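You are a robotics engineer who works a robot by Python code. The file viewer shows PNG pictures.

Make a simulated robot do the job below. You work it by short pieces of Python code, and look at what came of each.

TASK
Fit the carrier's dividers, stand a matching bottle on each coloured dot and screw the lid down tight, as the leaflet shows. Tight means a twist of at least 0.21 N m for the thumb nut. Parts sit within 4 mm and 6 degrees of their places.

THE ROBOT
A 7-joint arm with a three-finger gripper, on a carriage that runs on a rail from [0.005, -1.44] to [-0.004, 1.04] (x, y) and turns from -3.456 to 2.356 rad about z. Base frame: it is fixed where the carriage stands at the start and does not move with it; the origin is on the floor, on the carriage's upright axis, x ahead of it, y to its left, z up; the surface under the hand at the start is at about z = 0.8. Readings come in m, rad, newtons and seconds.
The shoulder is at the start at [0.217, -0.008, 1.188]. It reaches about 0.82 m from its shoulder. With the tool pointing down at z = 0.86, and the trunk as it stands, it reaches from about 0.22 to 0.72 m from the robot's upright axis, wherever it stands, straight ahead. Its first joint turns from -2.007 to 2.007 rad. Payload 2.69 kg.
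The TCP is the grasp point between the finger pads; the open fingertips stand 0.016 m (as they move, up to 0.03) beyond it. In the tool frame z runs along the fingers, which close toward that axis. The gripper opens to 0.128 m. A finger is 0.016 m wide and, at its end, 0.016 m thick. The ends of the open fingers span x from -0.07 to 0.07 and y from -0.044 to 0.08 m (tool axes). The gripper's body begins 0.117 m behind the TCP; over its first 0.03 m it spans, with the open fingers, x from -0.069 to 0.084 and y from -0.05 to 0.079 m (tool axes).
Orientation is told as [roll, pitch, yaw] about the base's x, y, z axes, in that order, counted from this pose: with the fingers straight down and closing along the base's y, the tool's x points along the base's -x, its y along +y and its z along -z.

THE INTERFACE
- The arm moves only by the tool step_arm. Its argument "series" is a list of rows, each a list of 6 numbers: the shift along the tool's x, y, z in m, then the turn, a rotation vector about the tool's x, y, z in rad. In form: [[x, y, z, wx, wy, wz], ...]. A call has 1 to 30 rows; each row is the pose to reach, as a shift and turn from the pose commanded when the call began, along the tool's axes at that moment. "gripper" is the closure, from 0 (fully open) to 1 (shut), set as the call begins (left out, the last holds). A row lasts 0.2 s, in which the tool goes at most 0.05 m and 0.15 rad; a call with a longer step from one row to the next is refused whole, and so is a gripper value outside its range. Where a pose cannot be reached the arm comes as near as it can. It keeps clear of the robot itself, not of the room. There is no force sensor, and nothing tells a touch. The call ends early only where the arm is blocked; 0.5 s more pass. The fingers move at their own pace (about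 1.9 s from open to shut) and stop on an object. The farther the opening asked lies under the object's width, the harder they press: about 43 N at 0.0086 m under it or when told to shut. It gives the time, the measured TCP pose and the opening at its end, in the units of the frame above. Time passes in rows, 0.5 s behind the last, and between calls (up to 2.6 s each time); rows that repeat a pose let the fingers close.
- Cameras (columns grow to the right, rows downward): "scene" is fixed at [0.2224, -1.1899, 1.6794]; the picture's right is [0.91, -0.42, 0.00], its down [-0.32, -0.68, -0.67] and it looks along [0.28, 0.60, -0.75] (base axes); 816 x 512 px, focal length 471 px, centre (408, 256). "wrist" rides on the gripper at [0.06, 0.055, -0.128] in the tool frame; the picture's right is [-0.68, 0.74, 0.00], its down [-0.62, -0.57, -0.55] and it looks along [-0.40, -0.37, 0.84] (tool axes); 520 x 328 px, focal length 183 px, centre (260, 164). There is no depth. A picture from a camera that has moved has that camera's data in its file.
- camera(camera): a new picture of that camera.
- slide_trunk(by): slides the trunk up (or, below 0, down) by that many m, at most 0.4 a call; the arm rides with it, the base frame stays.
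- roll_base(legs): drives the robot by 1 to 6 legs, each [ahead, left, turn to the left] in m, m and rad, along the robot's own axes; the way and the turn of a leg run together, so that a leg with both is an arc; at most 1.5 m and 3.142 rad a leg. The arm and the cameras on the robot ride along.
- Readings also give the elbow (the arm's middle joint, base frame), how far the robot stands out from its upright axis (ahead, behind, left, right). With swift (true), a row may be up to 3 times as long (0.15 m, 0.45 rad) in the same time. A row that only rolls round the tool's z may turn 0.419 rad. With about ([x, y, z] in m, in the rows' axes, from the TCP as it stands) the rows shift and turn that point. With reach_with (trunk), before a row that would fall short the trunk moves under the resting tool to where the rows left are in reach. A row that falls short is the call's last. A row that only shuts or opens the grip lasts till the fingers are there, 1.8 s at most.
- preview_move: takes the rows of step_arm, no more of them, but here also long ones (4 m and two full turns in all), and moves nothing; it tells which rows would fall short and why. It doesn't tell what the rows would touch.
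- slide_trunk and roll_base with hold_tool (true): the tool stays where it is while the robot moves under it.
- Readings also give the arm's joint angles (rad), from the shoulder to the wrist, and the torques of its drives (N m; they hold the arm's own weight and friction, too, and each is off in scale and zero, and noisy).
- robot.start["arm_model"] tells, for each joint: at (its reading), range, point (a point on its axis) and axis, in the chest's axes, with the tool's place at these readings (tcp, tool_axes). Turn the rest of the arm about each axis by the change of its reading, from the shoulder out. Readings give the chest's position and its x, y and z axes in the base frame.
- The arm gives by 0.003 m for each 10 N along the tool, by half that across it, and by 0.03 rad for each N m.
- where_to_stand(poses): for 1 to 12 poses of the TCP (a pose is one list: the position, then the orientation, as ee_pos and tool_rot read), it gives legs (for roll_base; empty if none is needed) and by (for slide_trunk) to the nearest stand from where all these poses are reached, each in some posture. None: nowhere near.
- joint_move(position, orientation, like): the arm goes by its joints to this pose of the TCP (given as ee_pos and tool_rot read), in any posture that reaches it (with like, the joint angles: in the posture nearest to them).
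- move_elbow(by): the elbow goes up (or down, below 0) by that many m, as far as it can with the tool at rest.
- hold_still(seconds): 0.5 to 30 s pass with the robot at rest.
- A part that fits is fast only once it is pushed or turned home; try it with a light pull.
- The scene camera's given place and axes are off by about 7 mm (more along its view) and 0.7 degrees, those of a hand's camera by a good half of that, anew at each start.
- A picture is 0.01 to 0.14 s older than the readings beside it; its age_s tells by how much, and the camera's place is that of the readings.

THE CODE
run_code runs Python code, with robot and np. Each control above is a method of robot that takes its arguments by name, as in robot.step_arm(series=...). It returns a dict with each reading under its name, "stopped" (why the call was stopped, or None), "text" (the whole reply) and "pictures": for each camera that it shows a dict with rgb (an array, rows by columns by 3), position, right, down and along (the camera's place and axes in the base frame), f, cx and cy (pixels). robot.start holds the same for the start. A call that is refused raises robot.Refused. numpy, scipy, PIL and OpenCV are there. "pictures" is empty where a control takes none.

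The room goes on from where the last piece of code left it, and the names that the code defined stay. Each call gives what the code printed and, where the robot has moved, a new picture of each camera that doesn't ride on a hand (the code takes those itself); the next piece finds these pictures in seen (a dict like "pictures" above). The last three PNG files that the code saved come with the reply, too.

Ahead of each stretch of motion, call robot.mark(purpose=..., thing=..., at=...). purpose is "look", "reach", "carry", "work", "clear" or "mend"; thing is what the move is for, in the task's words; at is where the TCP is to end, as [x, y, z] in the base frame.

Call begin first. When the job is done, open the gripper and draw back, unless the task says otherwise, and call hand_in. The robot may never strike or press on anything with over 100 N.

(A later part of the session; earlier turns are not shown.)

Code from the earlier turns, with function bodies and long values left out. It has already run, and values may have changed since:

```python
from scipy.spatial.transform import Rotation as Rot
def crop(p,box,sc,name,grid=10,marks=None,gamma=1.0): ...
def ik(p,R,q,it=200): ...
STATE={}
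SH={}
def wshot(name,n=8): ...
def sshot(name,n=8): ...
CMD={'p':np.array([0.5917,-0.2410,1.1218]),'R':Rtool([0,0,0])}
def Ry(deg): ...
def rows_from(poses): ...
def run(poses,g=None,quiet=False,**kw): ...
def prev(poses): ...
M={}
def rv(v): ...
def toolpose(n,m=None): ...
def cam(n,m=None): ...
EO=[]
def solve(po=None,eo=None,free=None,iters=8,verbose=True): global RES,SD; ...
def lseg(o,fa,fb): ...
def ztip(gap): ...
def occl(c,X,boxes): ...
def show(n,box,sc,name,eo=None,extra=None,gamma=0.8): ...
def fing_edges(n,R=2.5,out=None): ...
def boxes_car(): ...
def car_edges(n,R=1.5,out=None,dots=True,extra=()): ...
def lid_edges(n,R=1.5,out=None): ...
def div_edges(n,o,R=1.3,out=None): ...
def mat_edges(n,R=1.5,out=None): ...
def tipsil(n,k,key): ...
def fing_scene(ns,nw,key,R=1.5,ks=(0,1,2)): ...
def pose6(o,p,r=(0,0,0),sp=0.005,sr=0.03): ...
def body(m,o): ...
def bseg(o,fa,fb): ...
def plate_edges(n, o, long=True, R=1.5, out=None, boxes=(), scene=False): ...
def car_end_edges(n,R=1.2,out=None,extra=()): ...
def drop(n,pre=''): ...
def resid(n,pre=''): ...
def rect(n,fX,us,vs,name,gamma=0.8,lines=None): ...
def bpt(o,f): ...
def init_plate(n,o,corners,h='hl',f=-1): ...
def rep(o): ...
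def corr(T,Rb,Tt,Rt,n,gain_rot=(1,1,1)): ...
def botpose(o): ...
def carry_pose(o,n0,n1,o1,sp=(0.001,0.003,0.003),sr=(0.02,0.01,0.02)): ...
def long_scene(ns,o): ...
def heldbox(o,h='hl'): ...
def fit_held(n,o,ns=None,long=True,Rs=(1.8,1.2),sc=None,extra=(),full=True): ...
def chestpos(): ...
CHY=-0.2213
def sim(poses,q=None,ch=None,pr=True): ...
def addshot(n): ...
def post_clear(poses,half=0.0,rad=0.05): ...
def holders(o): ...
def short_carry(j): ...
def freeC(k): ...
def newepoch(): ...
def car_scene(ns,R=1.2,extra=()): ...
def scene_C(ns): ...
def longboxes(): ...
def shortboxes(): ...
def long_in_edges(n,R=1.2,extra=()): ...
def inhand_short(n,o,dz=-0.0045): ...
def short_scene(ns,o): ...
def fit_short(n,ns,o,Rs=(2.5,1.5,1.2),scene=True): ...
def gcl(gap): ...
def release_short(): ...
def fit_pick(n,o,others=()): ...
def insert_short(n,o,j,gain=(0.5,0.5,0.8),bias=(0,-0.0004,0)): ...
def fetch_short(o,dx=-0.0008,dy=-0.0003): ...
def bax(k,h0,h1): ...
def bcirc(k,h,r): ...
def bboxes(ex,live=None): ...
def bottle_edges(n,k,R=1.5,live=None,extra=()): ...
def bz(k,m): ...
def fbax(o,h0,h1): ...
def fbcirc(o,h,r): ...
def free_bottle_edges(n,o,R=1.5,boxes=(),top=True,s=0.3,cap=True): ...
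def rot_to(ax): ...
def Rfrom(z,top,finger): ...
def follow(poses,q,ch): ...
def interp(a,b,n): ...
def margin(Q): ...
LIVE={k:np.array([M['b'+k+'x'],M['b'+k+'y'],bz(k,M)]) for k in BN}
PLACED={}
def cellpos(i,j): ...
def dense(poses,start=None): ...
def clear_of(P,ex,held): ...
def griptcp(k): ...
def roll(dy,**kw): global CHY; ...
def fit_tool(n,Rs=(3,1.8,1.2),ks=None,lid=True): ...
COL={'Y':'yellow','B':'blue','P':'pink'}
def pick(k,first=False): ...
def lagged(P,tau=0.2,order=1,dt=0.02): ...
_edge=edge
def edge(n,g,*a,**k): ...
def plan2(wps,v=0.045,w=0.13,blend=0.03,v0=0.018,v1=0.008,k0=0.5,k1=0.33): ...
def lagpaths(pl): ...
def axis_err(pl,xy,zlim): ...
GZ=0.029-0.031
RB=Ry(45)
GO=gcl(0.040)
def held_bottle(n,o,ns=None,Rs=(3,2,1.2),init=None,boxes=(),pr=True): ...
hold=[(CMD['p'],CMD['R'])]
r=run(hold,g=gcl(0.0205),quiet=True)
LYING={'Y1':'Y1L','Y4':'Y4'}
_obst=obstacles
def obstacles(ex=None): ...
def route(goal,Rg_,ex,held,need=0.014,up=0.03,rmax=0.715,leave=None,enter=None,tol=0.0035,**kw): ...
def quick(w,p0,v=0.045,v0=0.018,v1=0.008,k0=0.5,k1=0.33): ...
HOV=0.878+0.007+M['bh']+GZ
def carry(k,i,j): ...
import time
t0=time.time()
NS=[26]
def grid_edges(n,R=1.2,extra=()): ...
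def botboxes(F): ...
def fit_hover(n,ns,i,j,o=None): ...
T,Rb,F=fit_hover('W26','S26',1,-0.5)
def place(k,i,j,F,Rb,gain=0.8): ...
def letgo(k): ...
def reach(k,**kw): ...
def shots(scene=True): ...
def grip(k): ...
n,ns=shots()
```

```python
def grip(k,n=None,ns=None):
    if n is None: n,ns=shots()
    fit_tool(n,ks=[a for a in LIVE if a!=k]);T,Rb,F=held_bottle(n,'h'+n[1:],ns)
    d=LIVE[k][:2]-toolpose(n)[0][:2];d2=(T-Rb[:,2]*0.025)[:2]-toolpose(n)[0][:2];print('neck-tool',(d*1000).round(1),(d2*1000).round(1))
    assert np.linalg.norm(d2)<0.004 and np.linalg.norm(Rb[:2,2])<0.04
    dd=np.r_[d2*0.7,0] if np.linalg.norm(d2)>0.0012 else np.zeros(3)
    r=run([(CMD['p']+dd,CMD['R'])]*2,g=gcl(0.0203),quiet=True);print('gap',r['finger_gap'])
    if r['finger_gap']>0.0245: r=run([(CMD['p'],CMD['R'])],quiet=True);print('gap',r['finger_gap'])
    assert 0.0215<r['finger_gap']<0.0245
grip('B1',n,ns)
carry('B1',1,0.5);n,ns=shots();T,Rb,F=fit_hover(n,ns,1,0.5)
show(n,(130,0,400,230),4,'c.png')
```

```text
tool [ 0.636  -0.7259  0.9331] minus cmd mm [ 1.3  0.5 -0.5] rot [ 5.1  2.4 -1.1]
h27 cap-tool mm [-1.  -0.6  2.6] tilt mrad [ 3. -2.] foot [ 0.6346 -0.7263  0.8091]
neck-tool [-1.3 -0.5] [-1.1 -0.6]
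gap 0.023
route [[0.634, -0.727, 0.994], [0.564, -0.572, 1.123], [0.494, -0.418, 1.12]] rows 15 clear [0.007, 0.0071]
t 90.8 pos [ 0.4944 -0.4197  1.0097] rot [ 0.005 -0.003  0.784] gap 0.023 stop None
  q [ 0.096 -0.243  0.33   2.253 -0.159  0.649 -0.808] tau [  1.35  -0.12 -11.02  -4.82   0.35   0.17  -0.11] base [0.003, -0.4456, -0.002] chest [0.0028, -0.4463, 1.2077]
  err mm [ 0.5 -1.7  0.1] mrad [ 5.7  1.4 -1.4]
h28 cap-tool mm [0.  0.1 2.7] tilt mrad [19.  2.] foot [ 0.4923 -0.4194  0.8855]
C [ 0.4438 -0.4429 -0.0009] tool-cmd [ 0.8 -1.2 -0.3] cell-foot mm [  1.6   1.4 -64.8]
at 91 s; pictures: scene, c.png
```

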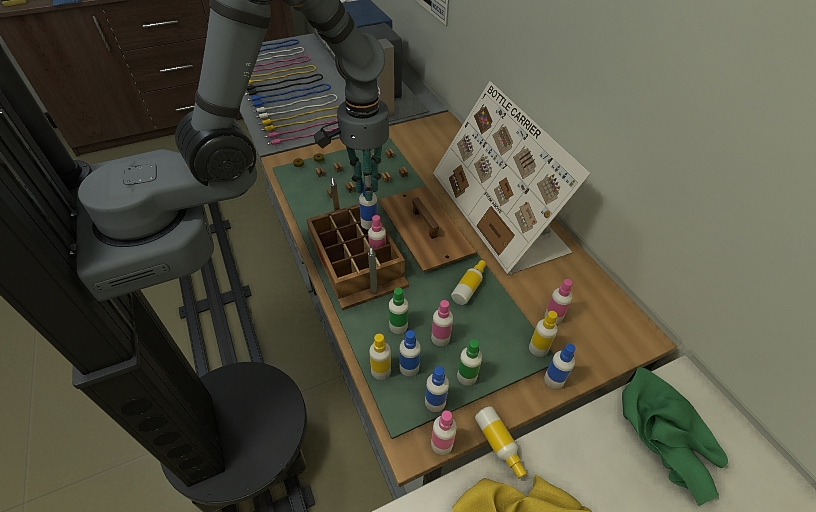

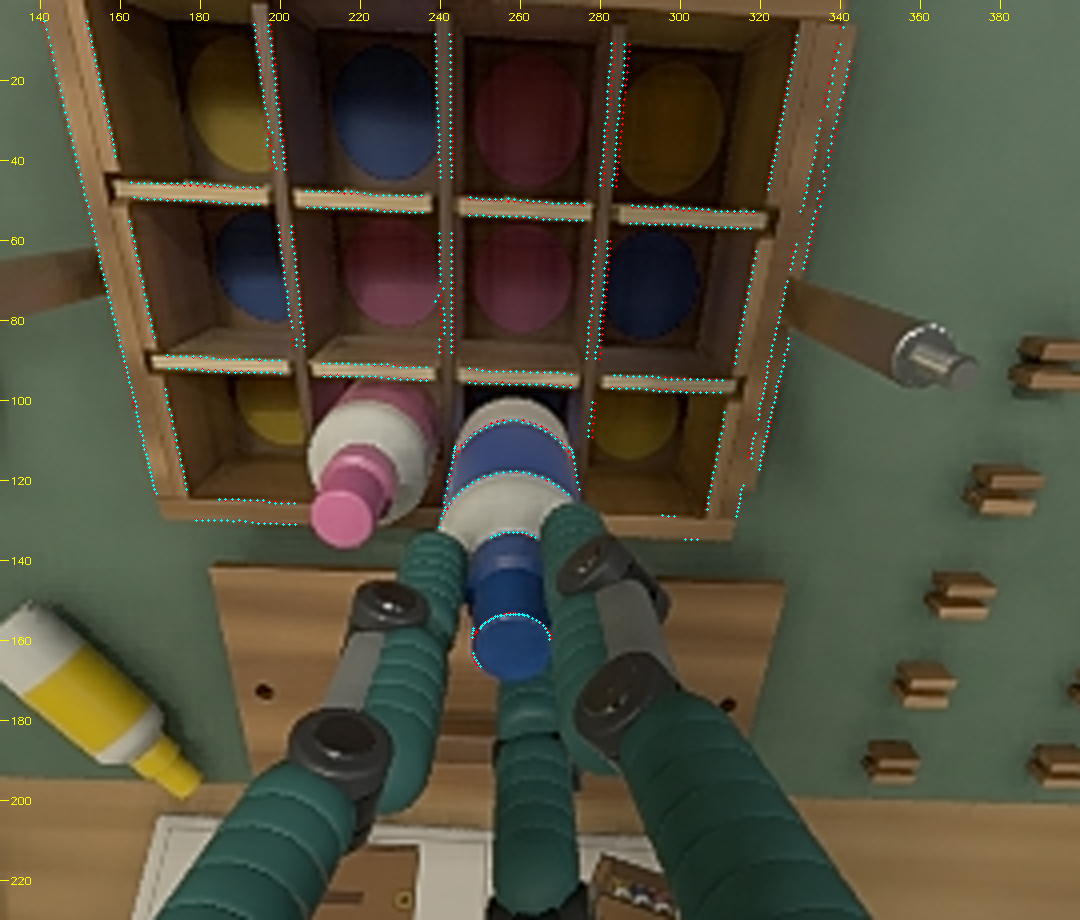

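```python
place('B1',1,0.5,F,Rb);letgo('B1')
reach('Y3');grip('Y3')
carry('Y3',1,1.5);n,ns=shots();T,Rb,F=fit_hover(n,ns,1,1.5)
show(n,(130,0,400,230),4,'c.png')
```

```text
t 92.4 pos [ 0.4942 -0.4169  0.9454] rot [ 0.005 -0.001  0.784] gap 0.023 stop None
  q [ 0.089 -0.241  0.536  2.3   -0.075  0.356 -0.735] tau [  0.72  -0.04 -11.54  -3.51   0.43  -0.1    0.  ] base [0.003, -0.4456, -0.002] chest [0.0025, -0.4462, 1.2078]
  err mm [-0.6  0.1  0.3] mrad [ 4.2  2.8 -1.4]
route [[0.495, -0.417, 0.998], [0.439, -0.584, 1.047], [0.383, -0.751, 1.044]] rows 14 clear [0.0017, 0.0017]
t 97.8 pos [ 0.383  -0.7513  0.9338] rot [0.    0.002 0.783] gap 0.0404 stop None
  q [ 0.82  -0.098  0.583  2.274 -0.093  0.33  -1.581] tau [  0.73   0.14 -12.55  -2.84   0.27  -0.02  -0.02] base [0.003, -0.4456, -0.002] chest [0.0026, -0.4462, 1.2077]
  err mm [-0.1  0.   0.2] mrad [-1.4  1.4 -2.4]
tool [ 0.384  -0.7511  0.9343] minus cmd mm [1.  0.2 0.6] rot [-1.2  1.8 -2.3]
h29 cap-tool mm [-0.8 -0.3  1.5] tilt mrad [4. 0.] foot [ 0.3828 -0.7514  0.8091]
neck-tool [-1.  -0.2] [-0.9 -0.3]
gap 0.0233
route [[0.383, -0.751, 0.994], [0.438, -0.56, 1.138], [0.494, -0.368, 1.135]] rows 17 clear [0.0017, 0.0017]
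t 102.5 pos [ 0.4933 -0.3666  1.0092] rot [0.002 0.003 0.783] gap 0.0233 stop None
  q [ 0.007 -0.29   0.347  2.222 -0.173  0.668 -0.67 ] tau [  1.31   0.18 -11.82  -4.58   0.31   0.08  -0.1 ] base [0.003, -0.4456, -0.002] chest [0.0028, -0.446, 1.2077]
  err mm [-0.6  1.4 -0.4] mrad [-0.7  3.5 -2.4]
h30 cap-tool mm [ 0.1 -0.1  1. ] tilt mrad [13.  4.] foot [ 0.4927 -0.3679  0.8837]
C [ 0.4438 -0.443  -0.0019] tool-cmd [ 0.4  0.7 -0.3] cell-foot mm [  1.2  -0.2 -63.1]
at 102 s; pictures: scene, c.png
```

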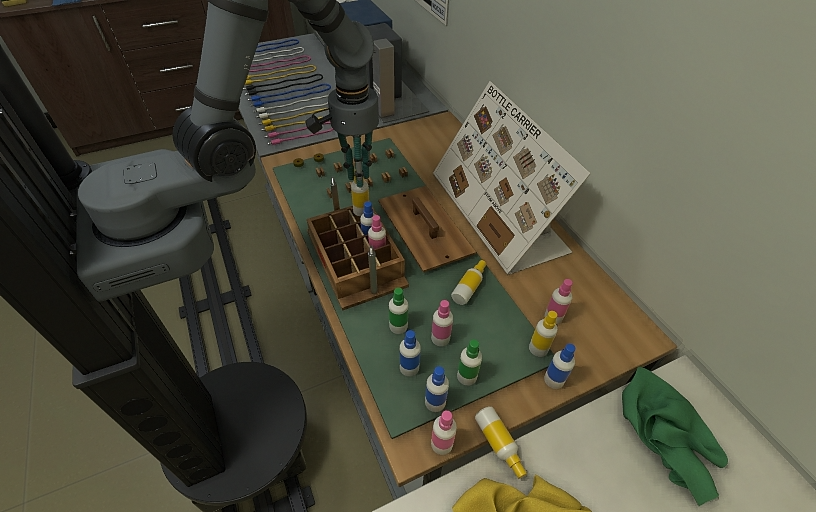

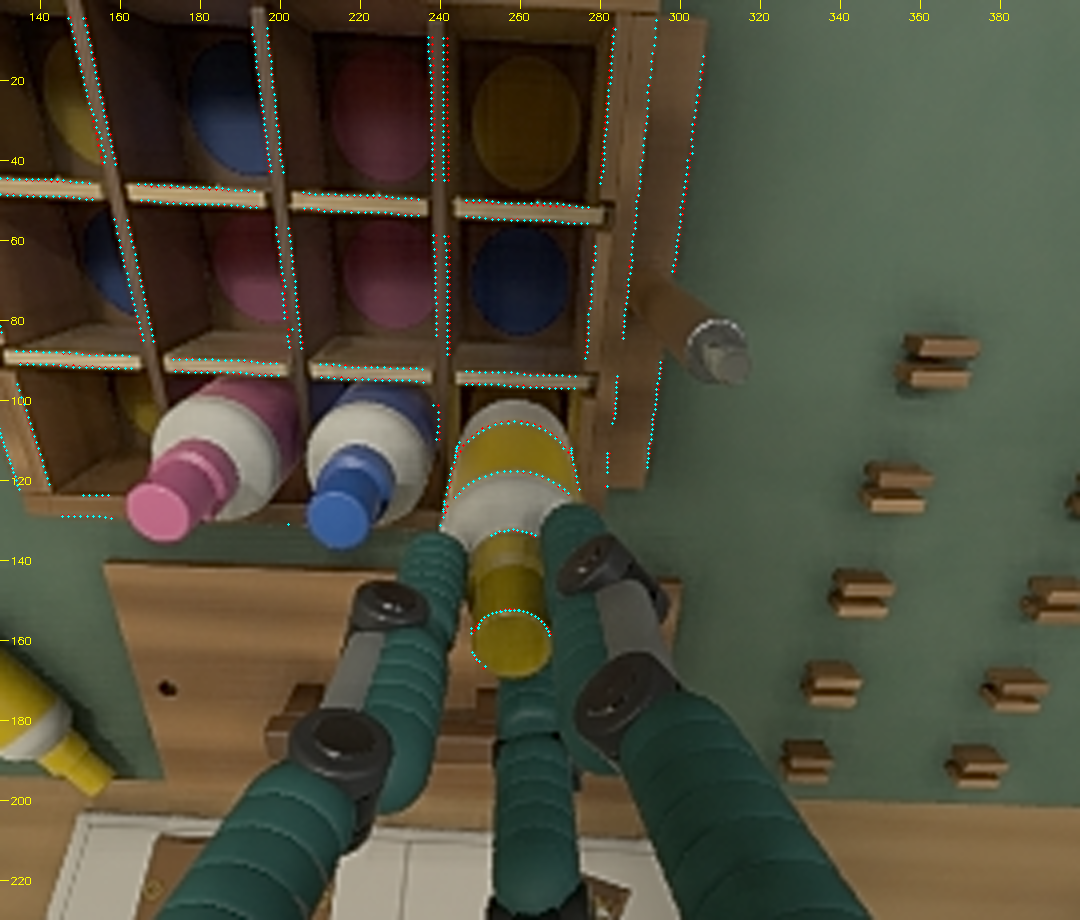

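```python
place('Y3',1,1.5,F,Rb);letgo('Y3')
g=griptcp('Y2');robot.mark(purpose='reach',thing='yellow bottle',at=list(g))
pl=plan2([(CMD['p']+[0.01,0,0.03],RB),([0.64,-0.46,1.035],RB)]);print([clear_of(X,None,False).min() for X in lagpaths(pl)])
r=run(pl,g=GO)
r=roll(-0.335)
n,ns=shots();e=fit_tool(n);CMD['p']=CMD['p']+e*[0.8,0.8,0]
reach('Y2');grip('Y2')
carry('Y2',1,-1.5);n,ns=shots();T,Rb,F=fit_hover(n,ns,1,-1.5)
show(n,(130,0,400,230),4,'c.png')
```

```text
t 103.9 pos [ 0.495  -0.369   0.9461] rot [0.    0.003 0.783] gap 0.0233 stop None
  q [ 0.009 -0.286  0.543  2.264 -0.101  0.391 -0.6  ] tau [  1.35   0.2  -12.91  -3.85   0.26   0.04  -0.12] base [0.003, -0.4456, -0.002] chest [0.0027, -0.4461, 1.2077]
  err mm [ 0.4 -0.8 -0.8] mrad [-2.1  2.1 -2.4]
[np.float64(0.017596022062095762), np.float64(0.017596022062095762)]
t 107.8 pos [ 0.6404 -0.4599  1.0337] rot [0.002 0.003 0.783] gap 0.0395 stop None
  q [ 0.14  -0.159  0.681  1.452 -0.326  1.187 -1.089] tau [  0.9    0.03 -17.13  -6.2    0.39   0.02  -0.03] base [0.003, -0.4456, -0.002] chest [0.0027, -0.4463, 1.2077]
  err mm [ 0.4  0.1 -1.3] mrad [-0.7  3.5 -2.4]
moved [[-0.0002 -0.3379  0.0024]
 [-0.0006 -0.3389  0.0006]
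 [-0.0012 -0.338  -0.0006]] None
t 110.4 pos [ 0.6402 -0.7978  1.0361] rot [0.    0.002 0.783] gap 0.0395 stop None
  q [ 0.14  -0.161  0.679  1.457 -0.326  1.183 -1.086] tau [  1.13   0.12 -16.55  -6.35   0.39   0.09  -0.1 ] base [0.0019, -0.7874, 0.001] chest [0.0021, -0.7852, 1.2083]
tool [ 0.6409 -0.7979  1.0343] minus cmd mm [ 0.9  0.3 -0.7] rot [-1.4  1.5 -2.1]
route [[0.641, -0.798, 1.04], [0.672, -0.819, 1.043], [0.704, -0.84, 1.014]] rows 7 clear [0.0156, 0.0156]
t 112.3 pos [ 0.703  -0.8404  0.9323] rot [0.    0.003 0.783] gap 0.0395 stop None
  q [ 0.157 -0.093  1.098  1.037 -0.326  1.185 -1.171] tau [  1.1    0.28 -20.02  -6.25   0.37   0.01  -0.03] base [0.0019, -0.7877, 0.001] chest [0.0021, -0.7852, 1.2083]
  err mm [-1.2 -0.1 -1.3] mrad [-2.1  2.1 -2.4]
tool [ 0.7036 -0.84    0.9326] minus cmd mm [-0.6  0.2 -1. ] rot [-2.   2.4 -1.9]
h32 cap-tool mm [ 0.2 -0.   3.3] tilt mrad [-2.  2.] foot [ 0.704  -0.8404  0.8093]
neck-tool [ 0.6 -0.2] [ 0.3 -0.1]
gap 0.0223
route [[0.704, -0.84, 0.979], [0.599, -0.679, 1.033], [0.494, -0.518, 1.03]] rows 13 clear [0.007, 0.007]
t 116.4 pos [ 0.4941 -0.5185  1.0093] rot [-0.001  0.001  0.784] gap 0.0223 stop None
  q [-0.272 -0.401  0.536  1.866 -0.227  0.866 -0.337] tau [  1.17   0.58 -14.07  -6.17   0.32   0.13  -0.1 ] base [0.0019, -0.7877, 0.001] chest [0.0019, -0.7851, 1.2083]
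  err mm [ 0.4 -0.4 -0.3] mrad [-1.4  0.  -1.4]
h33 cap-tool mm [ 0.4 -0.2  2.4] tilt mrad [-1.  0.] foot [ 0.4947 -0.5181  0.885 ]
C [ 0.4438 -0.443  -0.0015] tool-cmd [ 0.6  0.3 -0.4] cell-foot mm [ -1.1  -0.  -64.3]
at 116 s; pictures: scene, c.png
```

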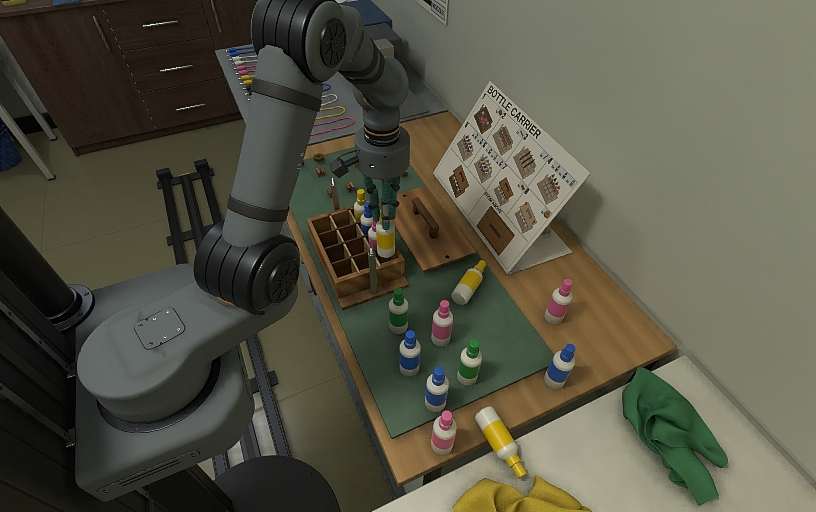

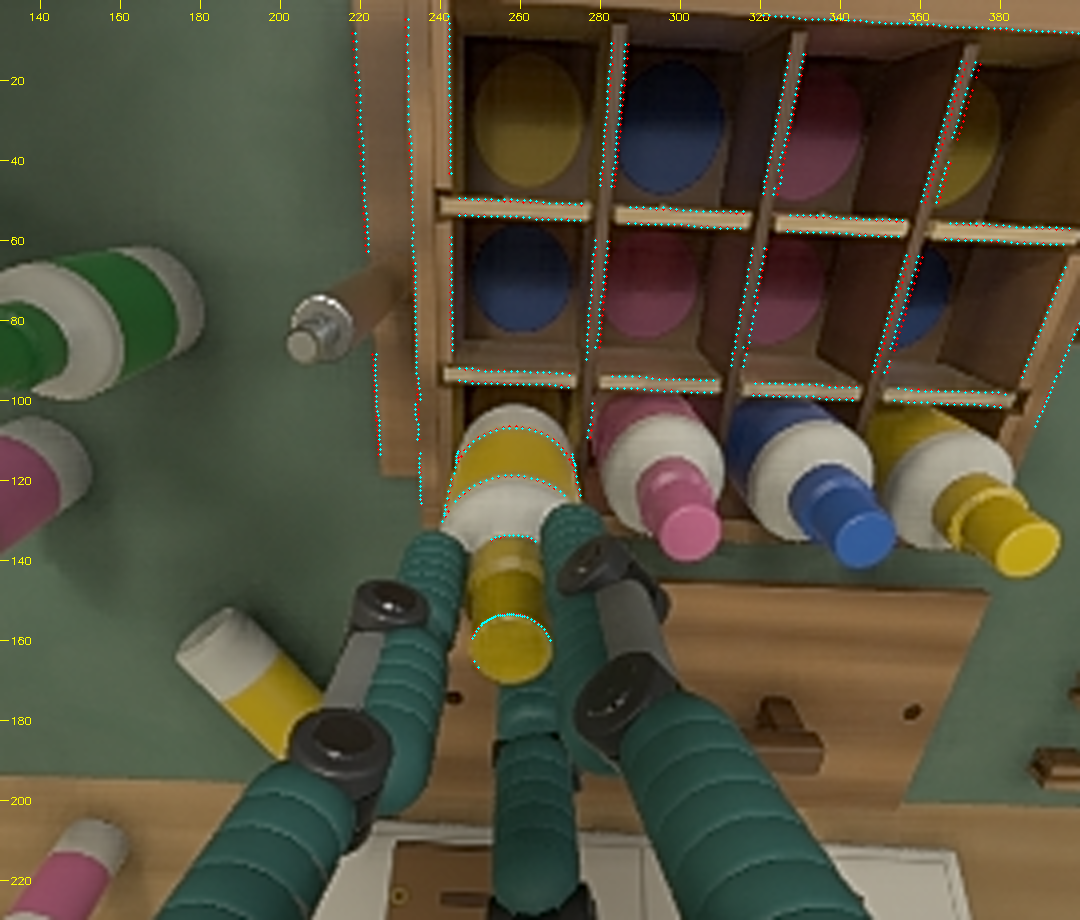

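```python
place('Y2',1,-1.5,F,Rb);letgo('Y2')
reach('B2');grip('B2')
carry('B2',0,1.5);n,ns=shots();T,Rb,F=fit_hover(n,ns,0,1.5)
show(n,(130,0,400,230),4,'c.png')
```

```text
t 117.9 pos [ 0.4932 -0.518   0.9437] rot [0.    0.005 0.785] gap 0.0223 stop None
  q [-0.265 -0.412  0.689  1.913 -0.161  0.627 -0.267] tau [  0.93   0.14 -14.94  -4.83   0.32   0.11  -0.1 ] base [0.0019, -0.7877, 0.001] chest [0.0022, -0.7852, 1.2083]
  err mm [ 0.4  0.1 -1.9] mrad [-3.5  3.5 -0.4]
route [[0.493, -0.518, 0.999], [0.594, -0.714, 1.038], [0.695, -0.91, 1.035]] rows 16 clear [0.0163, 0.0163]
t 123.5 pos [ 0.6946 -0.9099  0.9227] rot [0.002 0.006 0.784] gap 0.0404 stop None
  q [ 0.25  -0.072  1.122  1.023 -0.323  1.173 -1.279] tau [  1.1    0.41 -20.1   -5.85   0.37   0.02  -0.06] base [0.0019, -0.7877, 0.001] chest [0.0022, -0.7852, 1.2083]
  err mm [-0.8 -0.3 -1.9] mrad [-2.8  5.7 -1.4]
tool [ 0.6952 -0.9097  0.9235] minus cmd mm [-0.2 -0.1 -1.1] rot [-2.8  5.6 -1.4]
h34 cap-tool mm [-0.1 -0.7  4.4] tilt mrad [6. 1.] foot [ 0.6943 -0.9105  0.8014]
neck-tool [0.2 0.1] [-0.2 -0.7]
gap 0.0221
route [[0.695, -0.91, 0.97], [0.57, -0.639, 1.108], [0.444, -0.368, 1.105]] rows 20 clear [0.007, 0.0071]
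t 128.8 pos [ 0.4452 -0.3673  1.0069] rot [0.002 0.006 0.784] gap 0.0221 stop None
  q [-0.504 -0.44   0.716  1.51  -0.288  1.075 -0.129] tau [  1.12   0.06 -16.82  -6.76   0.4   -0.01  -0.09] base [0.0019, -0.7877, 0.001] chest [0.0022, -0.7851, 1.2083]
  err mm [ 1.3  0.7 -2.7] mrad [-2.8  5.7 -1.4]
h35 cap-tool mm [ 0.8 -0.2  1.6] tilt mrad [10.  7.] foot [ 0.4456 -0.3684  0.8826]
C [ 0.4437 -0.4429 -0.0005] tool-cmd [ 2.2  0.7 -2. ] cell-foot mm [ -1.9   0.5 -62. ]
at 129 s; pictures: scene, c.png
```

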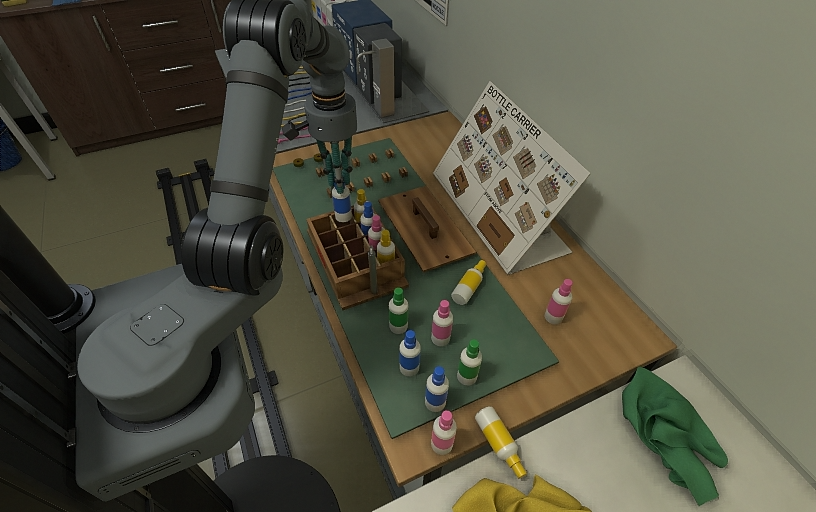

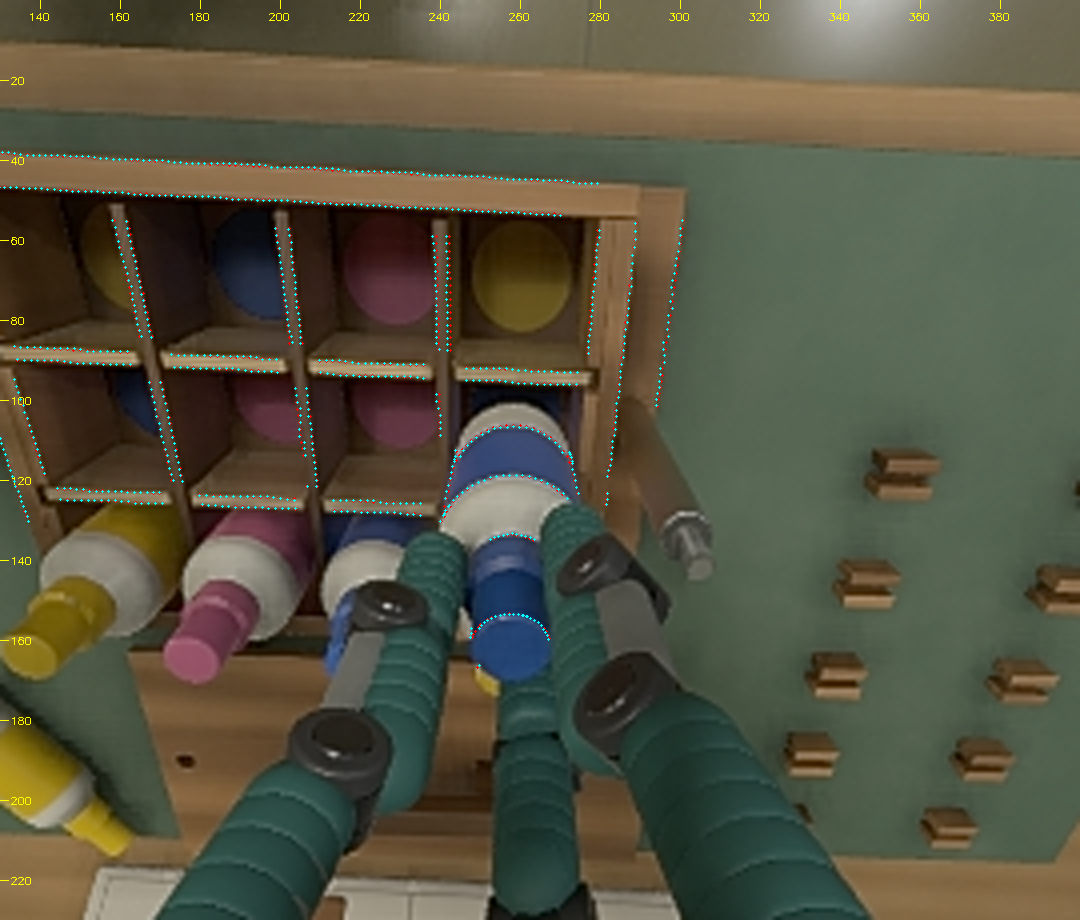

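```python
place('B2',0,1.5,F,Rb);letgo('B2')
ch=np.array([0.002,CHY,1.208]);print(CHY)
for a in (8,9,10,11,12,13,14):
    al=np.radians(a);Rt=rv([0,-al,0])@Ry(30);ax=np.array([-np.sin(al),0,np.cos(al)])
    p=LIVE['P3']+[0,0,0.108]+ax*(M['bh']+GZ-0.108+0.003)
    q,e=ik(p-ch,Rt,np.array([0.0,0,1.1,1.0,-0.3,1.1,-0.8]));q2,e2=ik(p+ax*0.09-ch,Rt,q)
    print(a,p,q.round(2),round(e,4),q2.round(2),round(e2,4))
```

```text
t 130.7 pos [ 0.442  -0.3675  0.9467] rot [0.002 0.006 0.784] gap 0.0221 stop None
  q [-0.492 -0.463  0.836  1.56  -0.227  0.871 -0.058] tau [  0.99   0.13 -18.33  -5.77   0.28   0.1   -0.06] base [0.0019, -0.7877, 0.001] chest [0.0022, -0.7851, 1.2083]
  err mm [-0.2  0.3 -1.2] mrad [-2.8  5.7 -1.4]
-0.7849
8 [ 0.7847 -0.7837  0.9274] [-0.   -0.    1.46  0.27 -0.44  1.51 -0.96] 0.0012 [ 0.01 -0.02  1.18  0.51 -0.46  1.57 -0.98] 0.0
9 [ 0.7843 -0.7837  0.9273] [ 0.01 -0.01  1.35  0.5  -0.37  1.33 -0.89] 0.0 [ 0.01 -0.02  1.1   0.67 -0.41  1.43 -0.93] 0.0
10 [ 0.784  -0.7837  0.9273] [ 0.   -0.01  1.29  0.64 -0.34  1.22 -0.85] 0.0 [ 0.01 -0.01  1.05  0.79 -0.37  1.33 -0.89] 0.0
11 [ 0.7836 -0.7837  0.9272] [ 0.   -0.    1.25  0.73 -0.31  1.13 -0.83] 0.0 [ 0.01 -0.01  1.01  0.88 -0.34  1.24 -0.86] 0.0
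12 [ 0.7833 -0.7837  0.9271] [-0.   -0.    1.22  0.81 -0.28  1.05 -0.8 ] 0.0 [ 0.   -0.01  0.97  0.97 -0.32  1.16 -0.84] 0.0
13 [ 0.783  -0.7837  0.9271] [-0.    0.    1.19  0.88 -0.26  0.98 -0.78] 0.0 [ 0.   -0.    0.94  1.04 -0.3   1.09 -0.82] 0.0
14 [ 0.7826 -0.7837  0.927 ] [-0.    0.    1.17  0.94 -0.24  0.92 -0.76] 0.0 [-0.    0.    0.91  1.11 -0.28  1.03 -0.8 ] 0.0
at 133 s; pictures: scene
```

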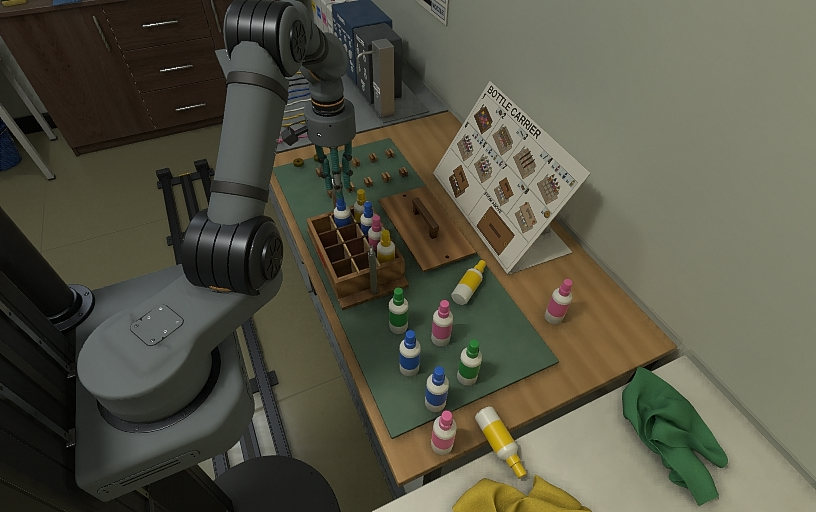

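```python
al=np.radians(10);Rt=rv([0,-al,0])@Ry(30);ax=np.array([-np.sin(al),0,np.cos(al)])
pP3=LIVE['P3']+[0,0,0.108]+ax*(M['bh']+GZ-0.108+0.003)+[0.0012,0,0.001]
robot.mark(purpose='reach',thing='pink bottle',at=list(pP3))
p0=CMD['p'].copy()
pl=plan2([(p0+[0.005,-0.008,0.045],RB),([0.62,-0.60,1.045],Ry(38)),(pP3+ax*0.115,Rt),(pP3,Rt)],k1=0.28)
for X in lagpaths(pl):
    d=X-pP3;h=d@ax;off=np.linalg.norm(d-np.outer(h,ax),axis=1);print(clear_of(X,'P3',False).min(),(off*(h<0.04)*(off<0.06)).max())
prev(pl)
r=run(pl,g=gcl(0.046))
n,ns=shots();fit_tool(n,ks=['P3'],lid=True)
t,R=toolpose(n);print('neck in tool',R.T@(LIVE['P3']+[0,0,0.108]-t))
show(n,(160,60,360,230),5,'c.png');crop(SH[ns],(520,230,620,340),8,'b.png',10,gamma=0.75)
```

```text
0.007538991475373492 7.868610842671272e-16
0.007538991475373492 0.002254638165176734
every row is in reach
t 136.9 pos [ 0.7833 -0.7843  0.9279] rot [-0.088 -0.151  0.529] gap 0.0455 stop None
  q [ 0.026 -0.035  1.3    0.625 -0.342  1.227 -0.848] tau [  1.66  -0.12 -21.89  -7.16   0.42  -0.28  -0.04] base [0.0019, -0.7877, 0.001] chest [0.002, -0.7852, 1.2083]
  err mm [-1.9 -0.6 -0.4] mrad [-0.  -0.1 -1.3]
tool [ 0.7845 -0.7841  0.9274] minus cmd mm [-0.7 -0.4 -0.9] rot [-0.4 -0.1 -1.3]
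neck in tool [0.0002 0.0006 0.0196]
at 137 s; pictures: scene, c.png, b.png
```

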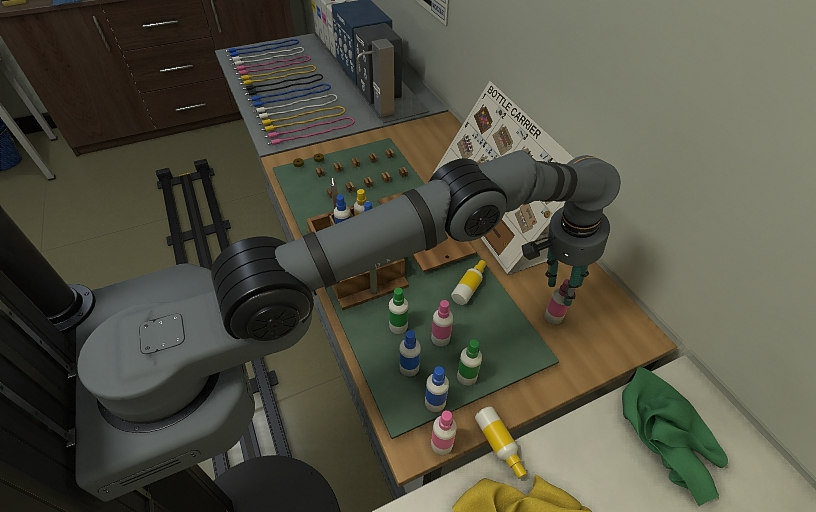

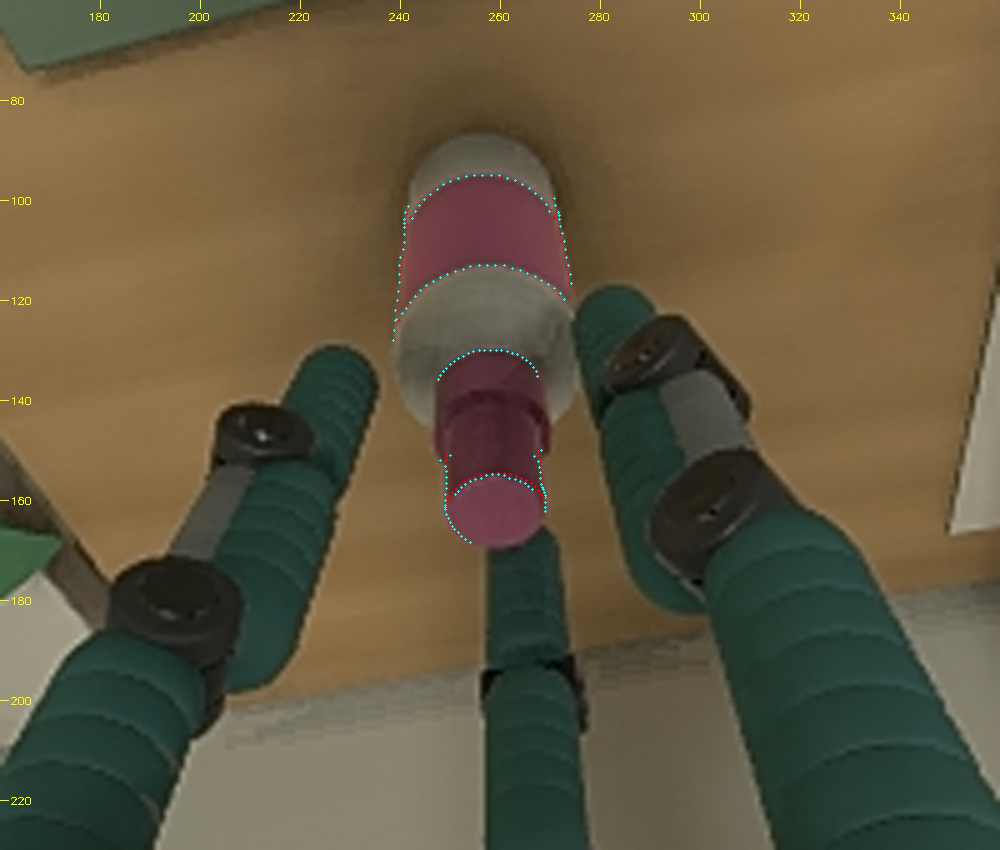

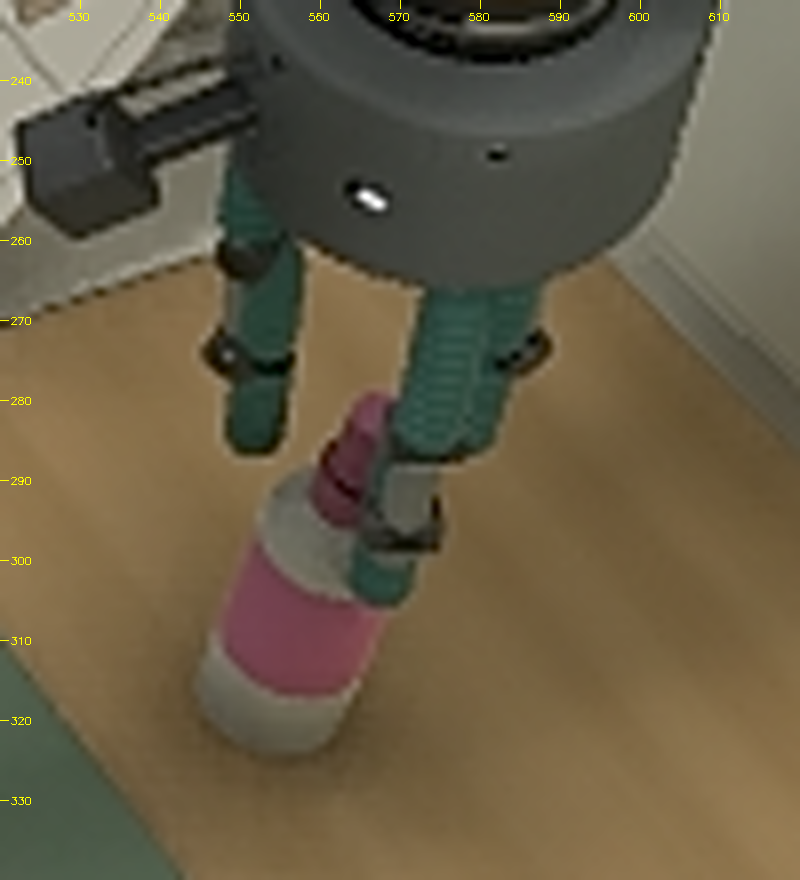

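```python
tgt=LIVE['P3']+[-0.0003,0,0.0032]+ax*(M['bh']+GZ);d=tgt-t;print(d)
p0=CMD['p'].copy()
r=run([(p0+d*s,Rt) for s in (0,0.05,0.3,0.6,0.85,1)],g=gcl(0.0295))
def held_tilt(n,ns):
    t,R=toolpose(n);o='h'+n[1:];pose6(o,t+R@[0,0,GZ],rot_to(-R[:,2]),(0.003,0.003,0.003),(0.06,0.06,0.0001))
    T,Rb,F=held_bottle(n,o,ns,init=True);print('in tool: cap',(R.T@(T-t)*1000).round(1),'axis',R.T@Rb[:,2]);return T,Rb,F
n,ns=shots();T,Rb,F=held_tilt(n,ns)
show(n,(160,60,360,230),5,'c.png');show(ns,(520,230,620,340),8,'b.png')
```

```text
[-0.019   0.0004 -0.0015]
t 138.8 pos [ 0.7664 -0.7825  0.9261] rot [-0.088 -0.152  0.529] gap 0.0297 stop None
  q [ 0.038 -0.054  1.173  0.916 -0.279  1.025 -0.777] tau [  1.13   0.14 -20.36  -7.42   0.23  -0.09  -0.09] base [0.0019, -0.7877, 0.001] chest [0.002, -0.7852, 1.2083]
  err mm [ 0.2  0.8 -0.7] mrad [ 0.5 -0.9 -1.3]
h37 cap-tool mm [ 4.4 -0.3  0.4] tilt mrad [-136.   -3.] foot [ 0.7881 -0.7826  0.8014]
in tool: cap [-3.7 -2.5  0.3] axis [-0.0325 -0.0223 -0.9992]
at 139 s; pictures: scene, c.png, b.png
```

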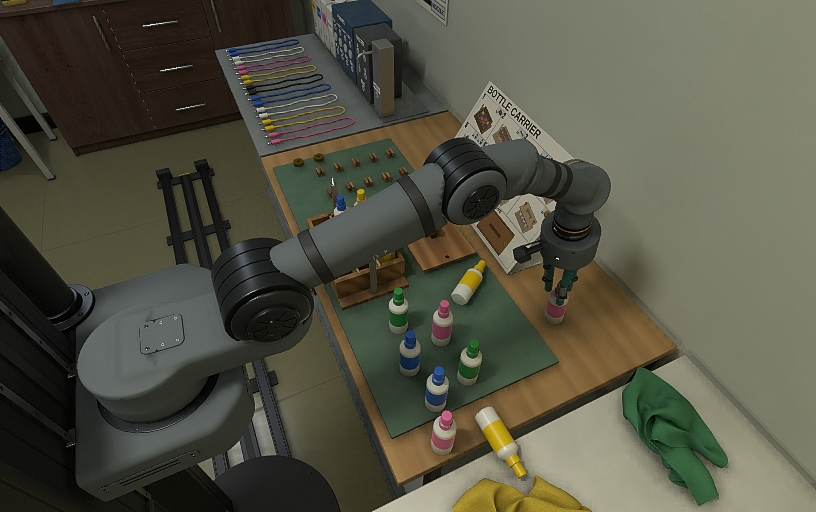

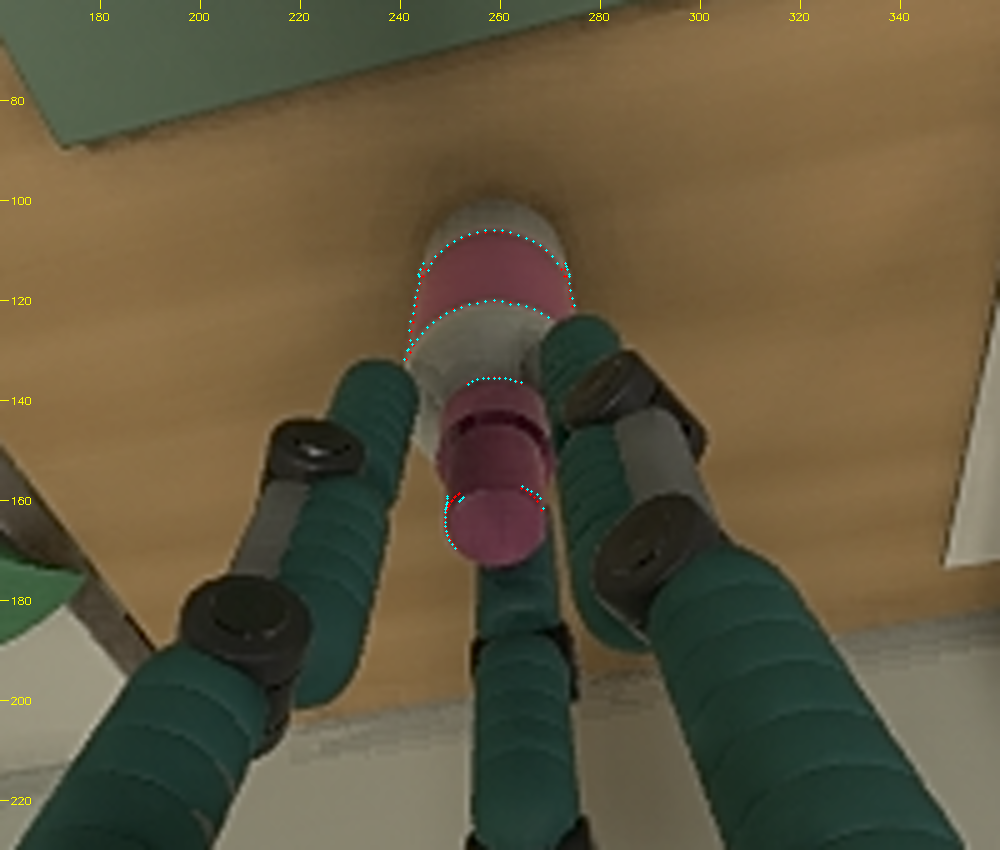

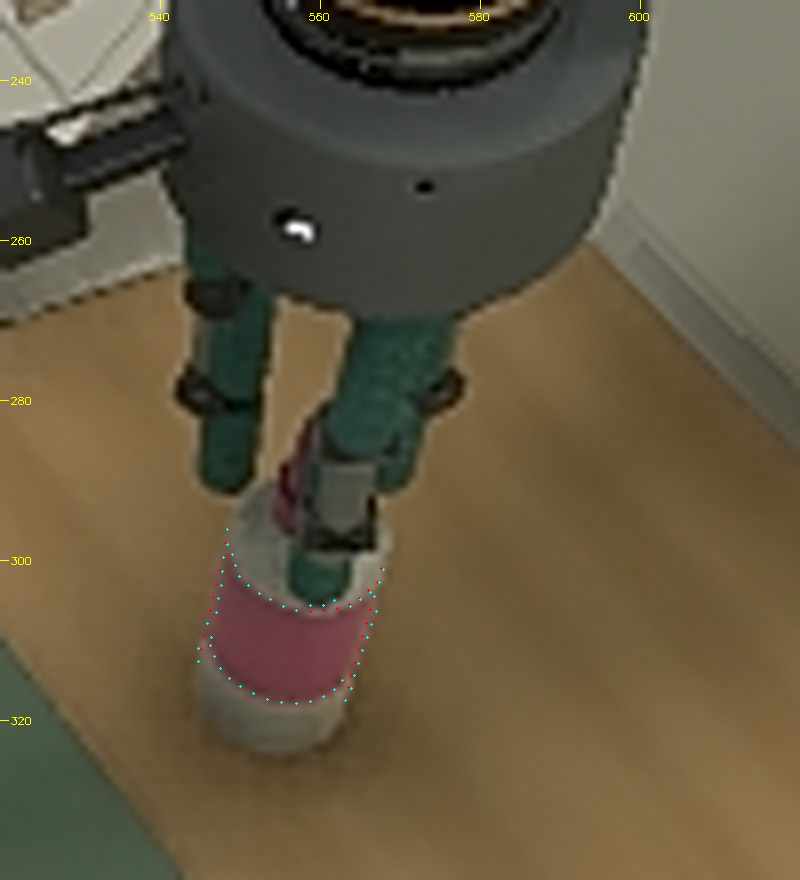

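```python
r=run([(CMD['p'],CMD['R'])]*2,g=gcl(0.0200),quiet=True);print(r['finger_gap'])
assert 0.0213<r['finger_gap']<0.0245
n,ns=shots();T,Rb,F=held_tilt(n,ns)
def carry(k,i,j,R=None,leave=0.008):
    R=RB if R is None else R
    c=cellpos(i,j);robot.mark(purpose='carry',thing=COL[k[0]]+' bottle',at=list(c+[0,0,M['bh']+GZ]))
    pl=route(np.r_[c[:2],HOV+0.001],R,k,True,leave=CMD['p'][2]+leave)
    t=robot.preview_move(series=rows_from(pl))['text'];print(t);assert t.startswith('every row')
    del LIVE[k]
    return run(pl)
carry('P3',0,0.5,leave=0.004);n,ns=shots();T,Rb,F=fit_hover(n,ns,0,0.5)
show(n,(130,0,400,230),4,'c.png')
```

```text
0.023
h38 cap-tool mm [-0.1 -0.1  1.9] tilt mrad [-169.   -6.] foot [ 0.7871 -0.7827  0.8029]
in tool: cap [-0.1 -0.2 -1.9] axis [-0.0006 -0.0081 -1.    ]
route [[0.766, -0.783, 0.972], [0.605, -0.601, 1.124], [0.444, -0.418, 1.121]] rows 18 clear [0.008, 0.0081]
every row is in reach
t 143.6 pos [ 0.4439 -0.4173  1.0101] rot [-0.002  0.006  0.782] gap 0.023 stop None
  q [-0.456 -0.436  0.602  1.728 -0.253  0.953 -0.143] tau [  1.23   0.47 -15.91  -6.25   0.44   0.03  -0.07] base [0.0019, -0.7877, 0.001] chest [0.0021, -0.7851, 1.2083]
  err mm [ 0.2  0.6 -0.5] mrad [-5.7  2.8 -3.4]
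h39 cap-tool mm [ 0.5 -0.1  2.3] tilt mrad [14. -1.] foot [ 0.4431 -0.4168  0.8856]
C [ 0.4438 -0.443  -0.0012] tool-cmd [ 0.7  1.1 -0.6] cell-foot mm [  0.7  -1.2 -65. ]
at 144 s; pictures: scene, c.png
```

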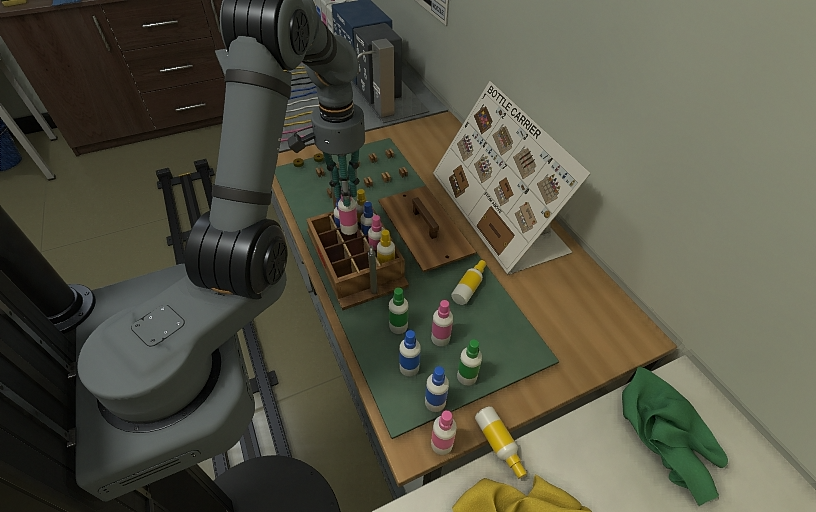

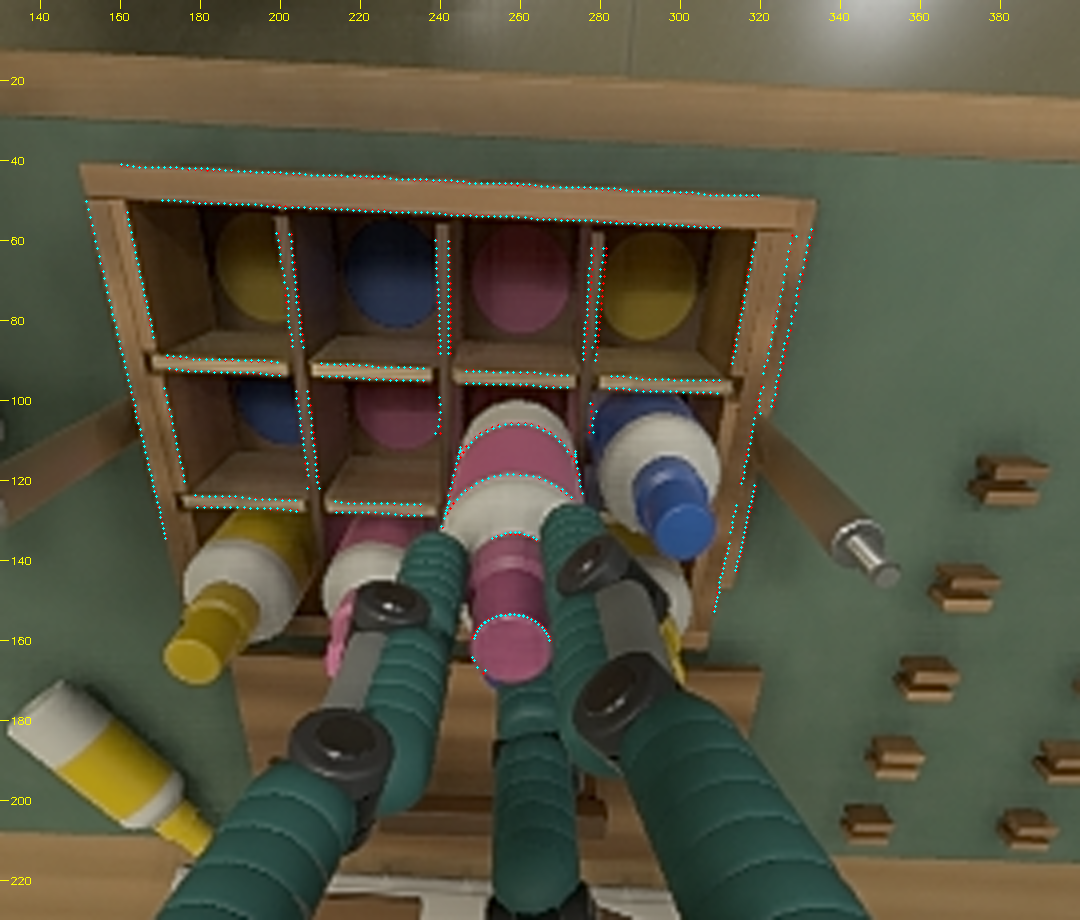

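```python
place('P3',0,0.5,F,Rb);letgo('P3')
def chestpos(): return np.array([0.002,CHY,STATE['chest position'][2]])
for k in ('B3','B4'):
    g=griptcp(k);pl=route(g,Ry(30),k,False,up=0.005,enter=LIVE[k][2]+M['bh']+0.034);prev(pl)
    Q,E=follow(pl,np.array(STATE['joint angles']),chestpos());print(Q[::2].round(2),E)
```

```text
t 144.9 pos [ 0.4447 -0.4178  0.9446] rot [-0.002  0.006  0.782] gap 0.023 stop None
  q [-0.442 -0.45   0.749  1.772 -0.188  0.73  -0.077] tau [  0.78  -0.49 -15.66  -4.76   0.35  -0.07  -0.02] base [0.0019, -0.7877, 0.001] chest [0.0023, -0.7851, 1.2083]
  err mm [ 0.8  1.1 -1.3] mrad [-5.7  2.8 -3.4]
route [[0.444, -0.419, 0.999], [0.441, -0.593, 1.047], [0.438, -0.768, 1.044]] rows 14 clear [0.0167, 0.0167]
every row is in reach
[[-0.43 -0.45  0.59  1.8  -0.23  0.88 -0.13]
 [-0.33 -0.47  0.44  1.99 -0.22  0.83 -0.15]
 [-0.19 -0.46  0.25  2.18 -0.21  0.82 -0.22]
 [-0.03 -0.44  0.14  2.34 -0.2   0.77 -0.33]
 [ 0.16 -0.39  0.11  2.43 -0.18  0.7  -0.48]
 [ 0.18 -0.38  0.34  2.53 -0.08  0.32 -0.41]
 [ 0.18 -0.38  0.47  2.54 -0.04  0.15 -0.36]] 7.233864274359426e-06
route [[0.444, -0.419, 0.999], [0.448, -0.638, 1.047], [0.452, -0.856, 1.044]] rows 16 clear [0.0167, 0.0167]
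every row is in reach
[[-0.43 -0.45  0.59  1.8  -0.23  0.88 -0.13]
 [-0.33 -0.46  0.45  1.99 -0.21  0.81 -0.16]
 [-0.18 -0.46  0.28  2.18 -0.21  0.79 -0.25]
 [-0.02 -0.43  0.16  2.3  -0.2   0.79 -0.39]
 [ 0.17 -0.39  0.12  2.37 -0.2   0.76 -0.56]
 [ 0.36 -0.34  0.16  2.36 -0.19  0.72 -0.74]
 [ 0.38 -0.32  0.38  2.45 -0.09  0.37 -0.67]
 [ 0.37 -0.32  0.49  2.46 -0.05  0.21 -0.63]] 6.692635343822616e-06
at 147 s; pictures: scene
```

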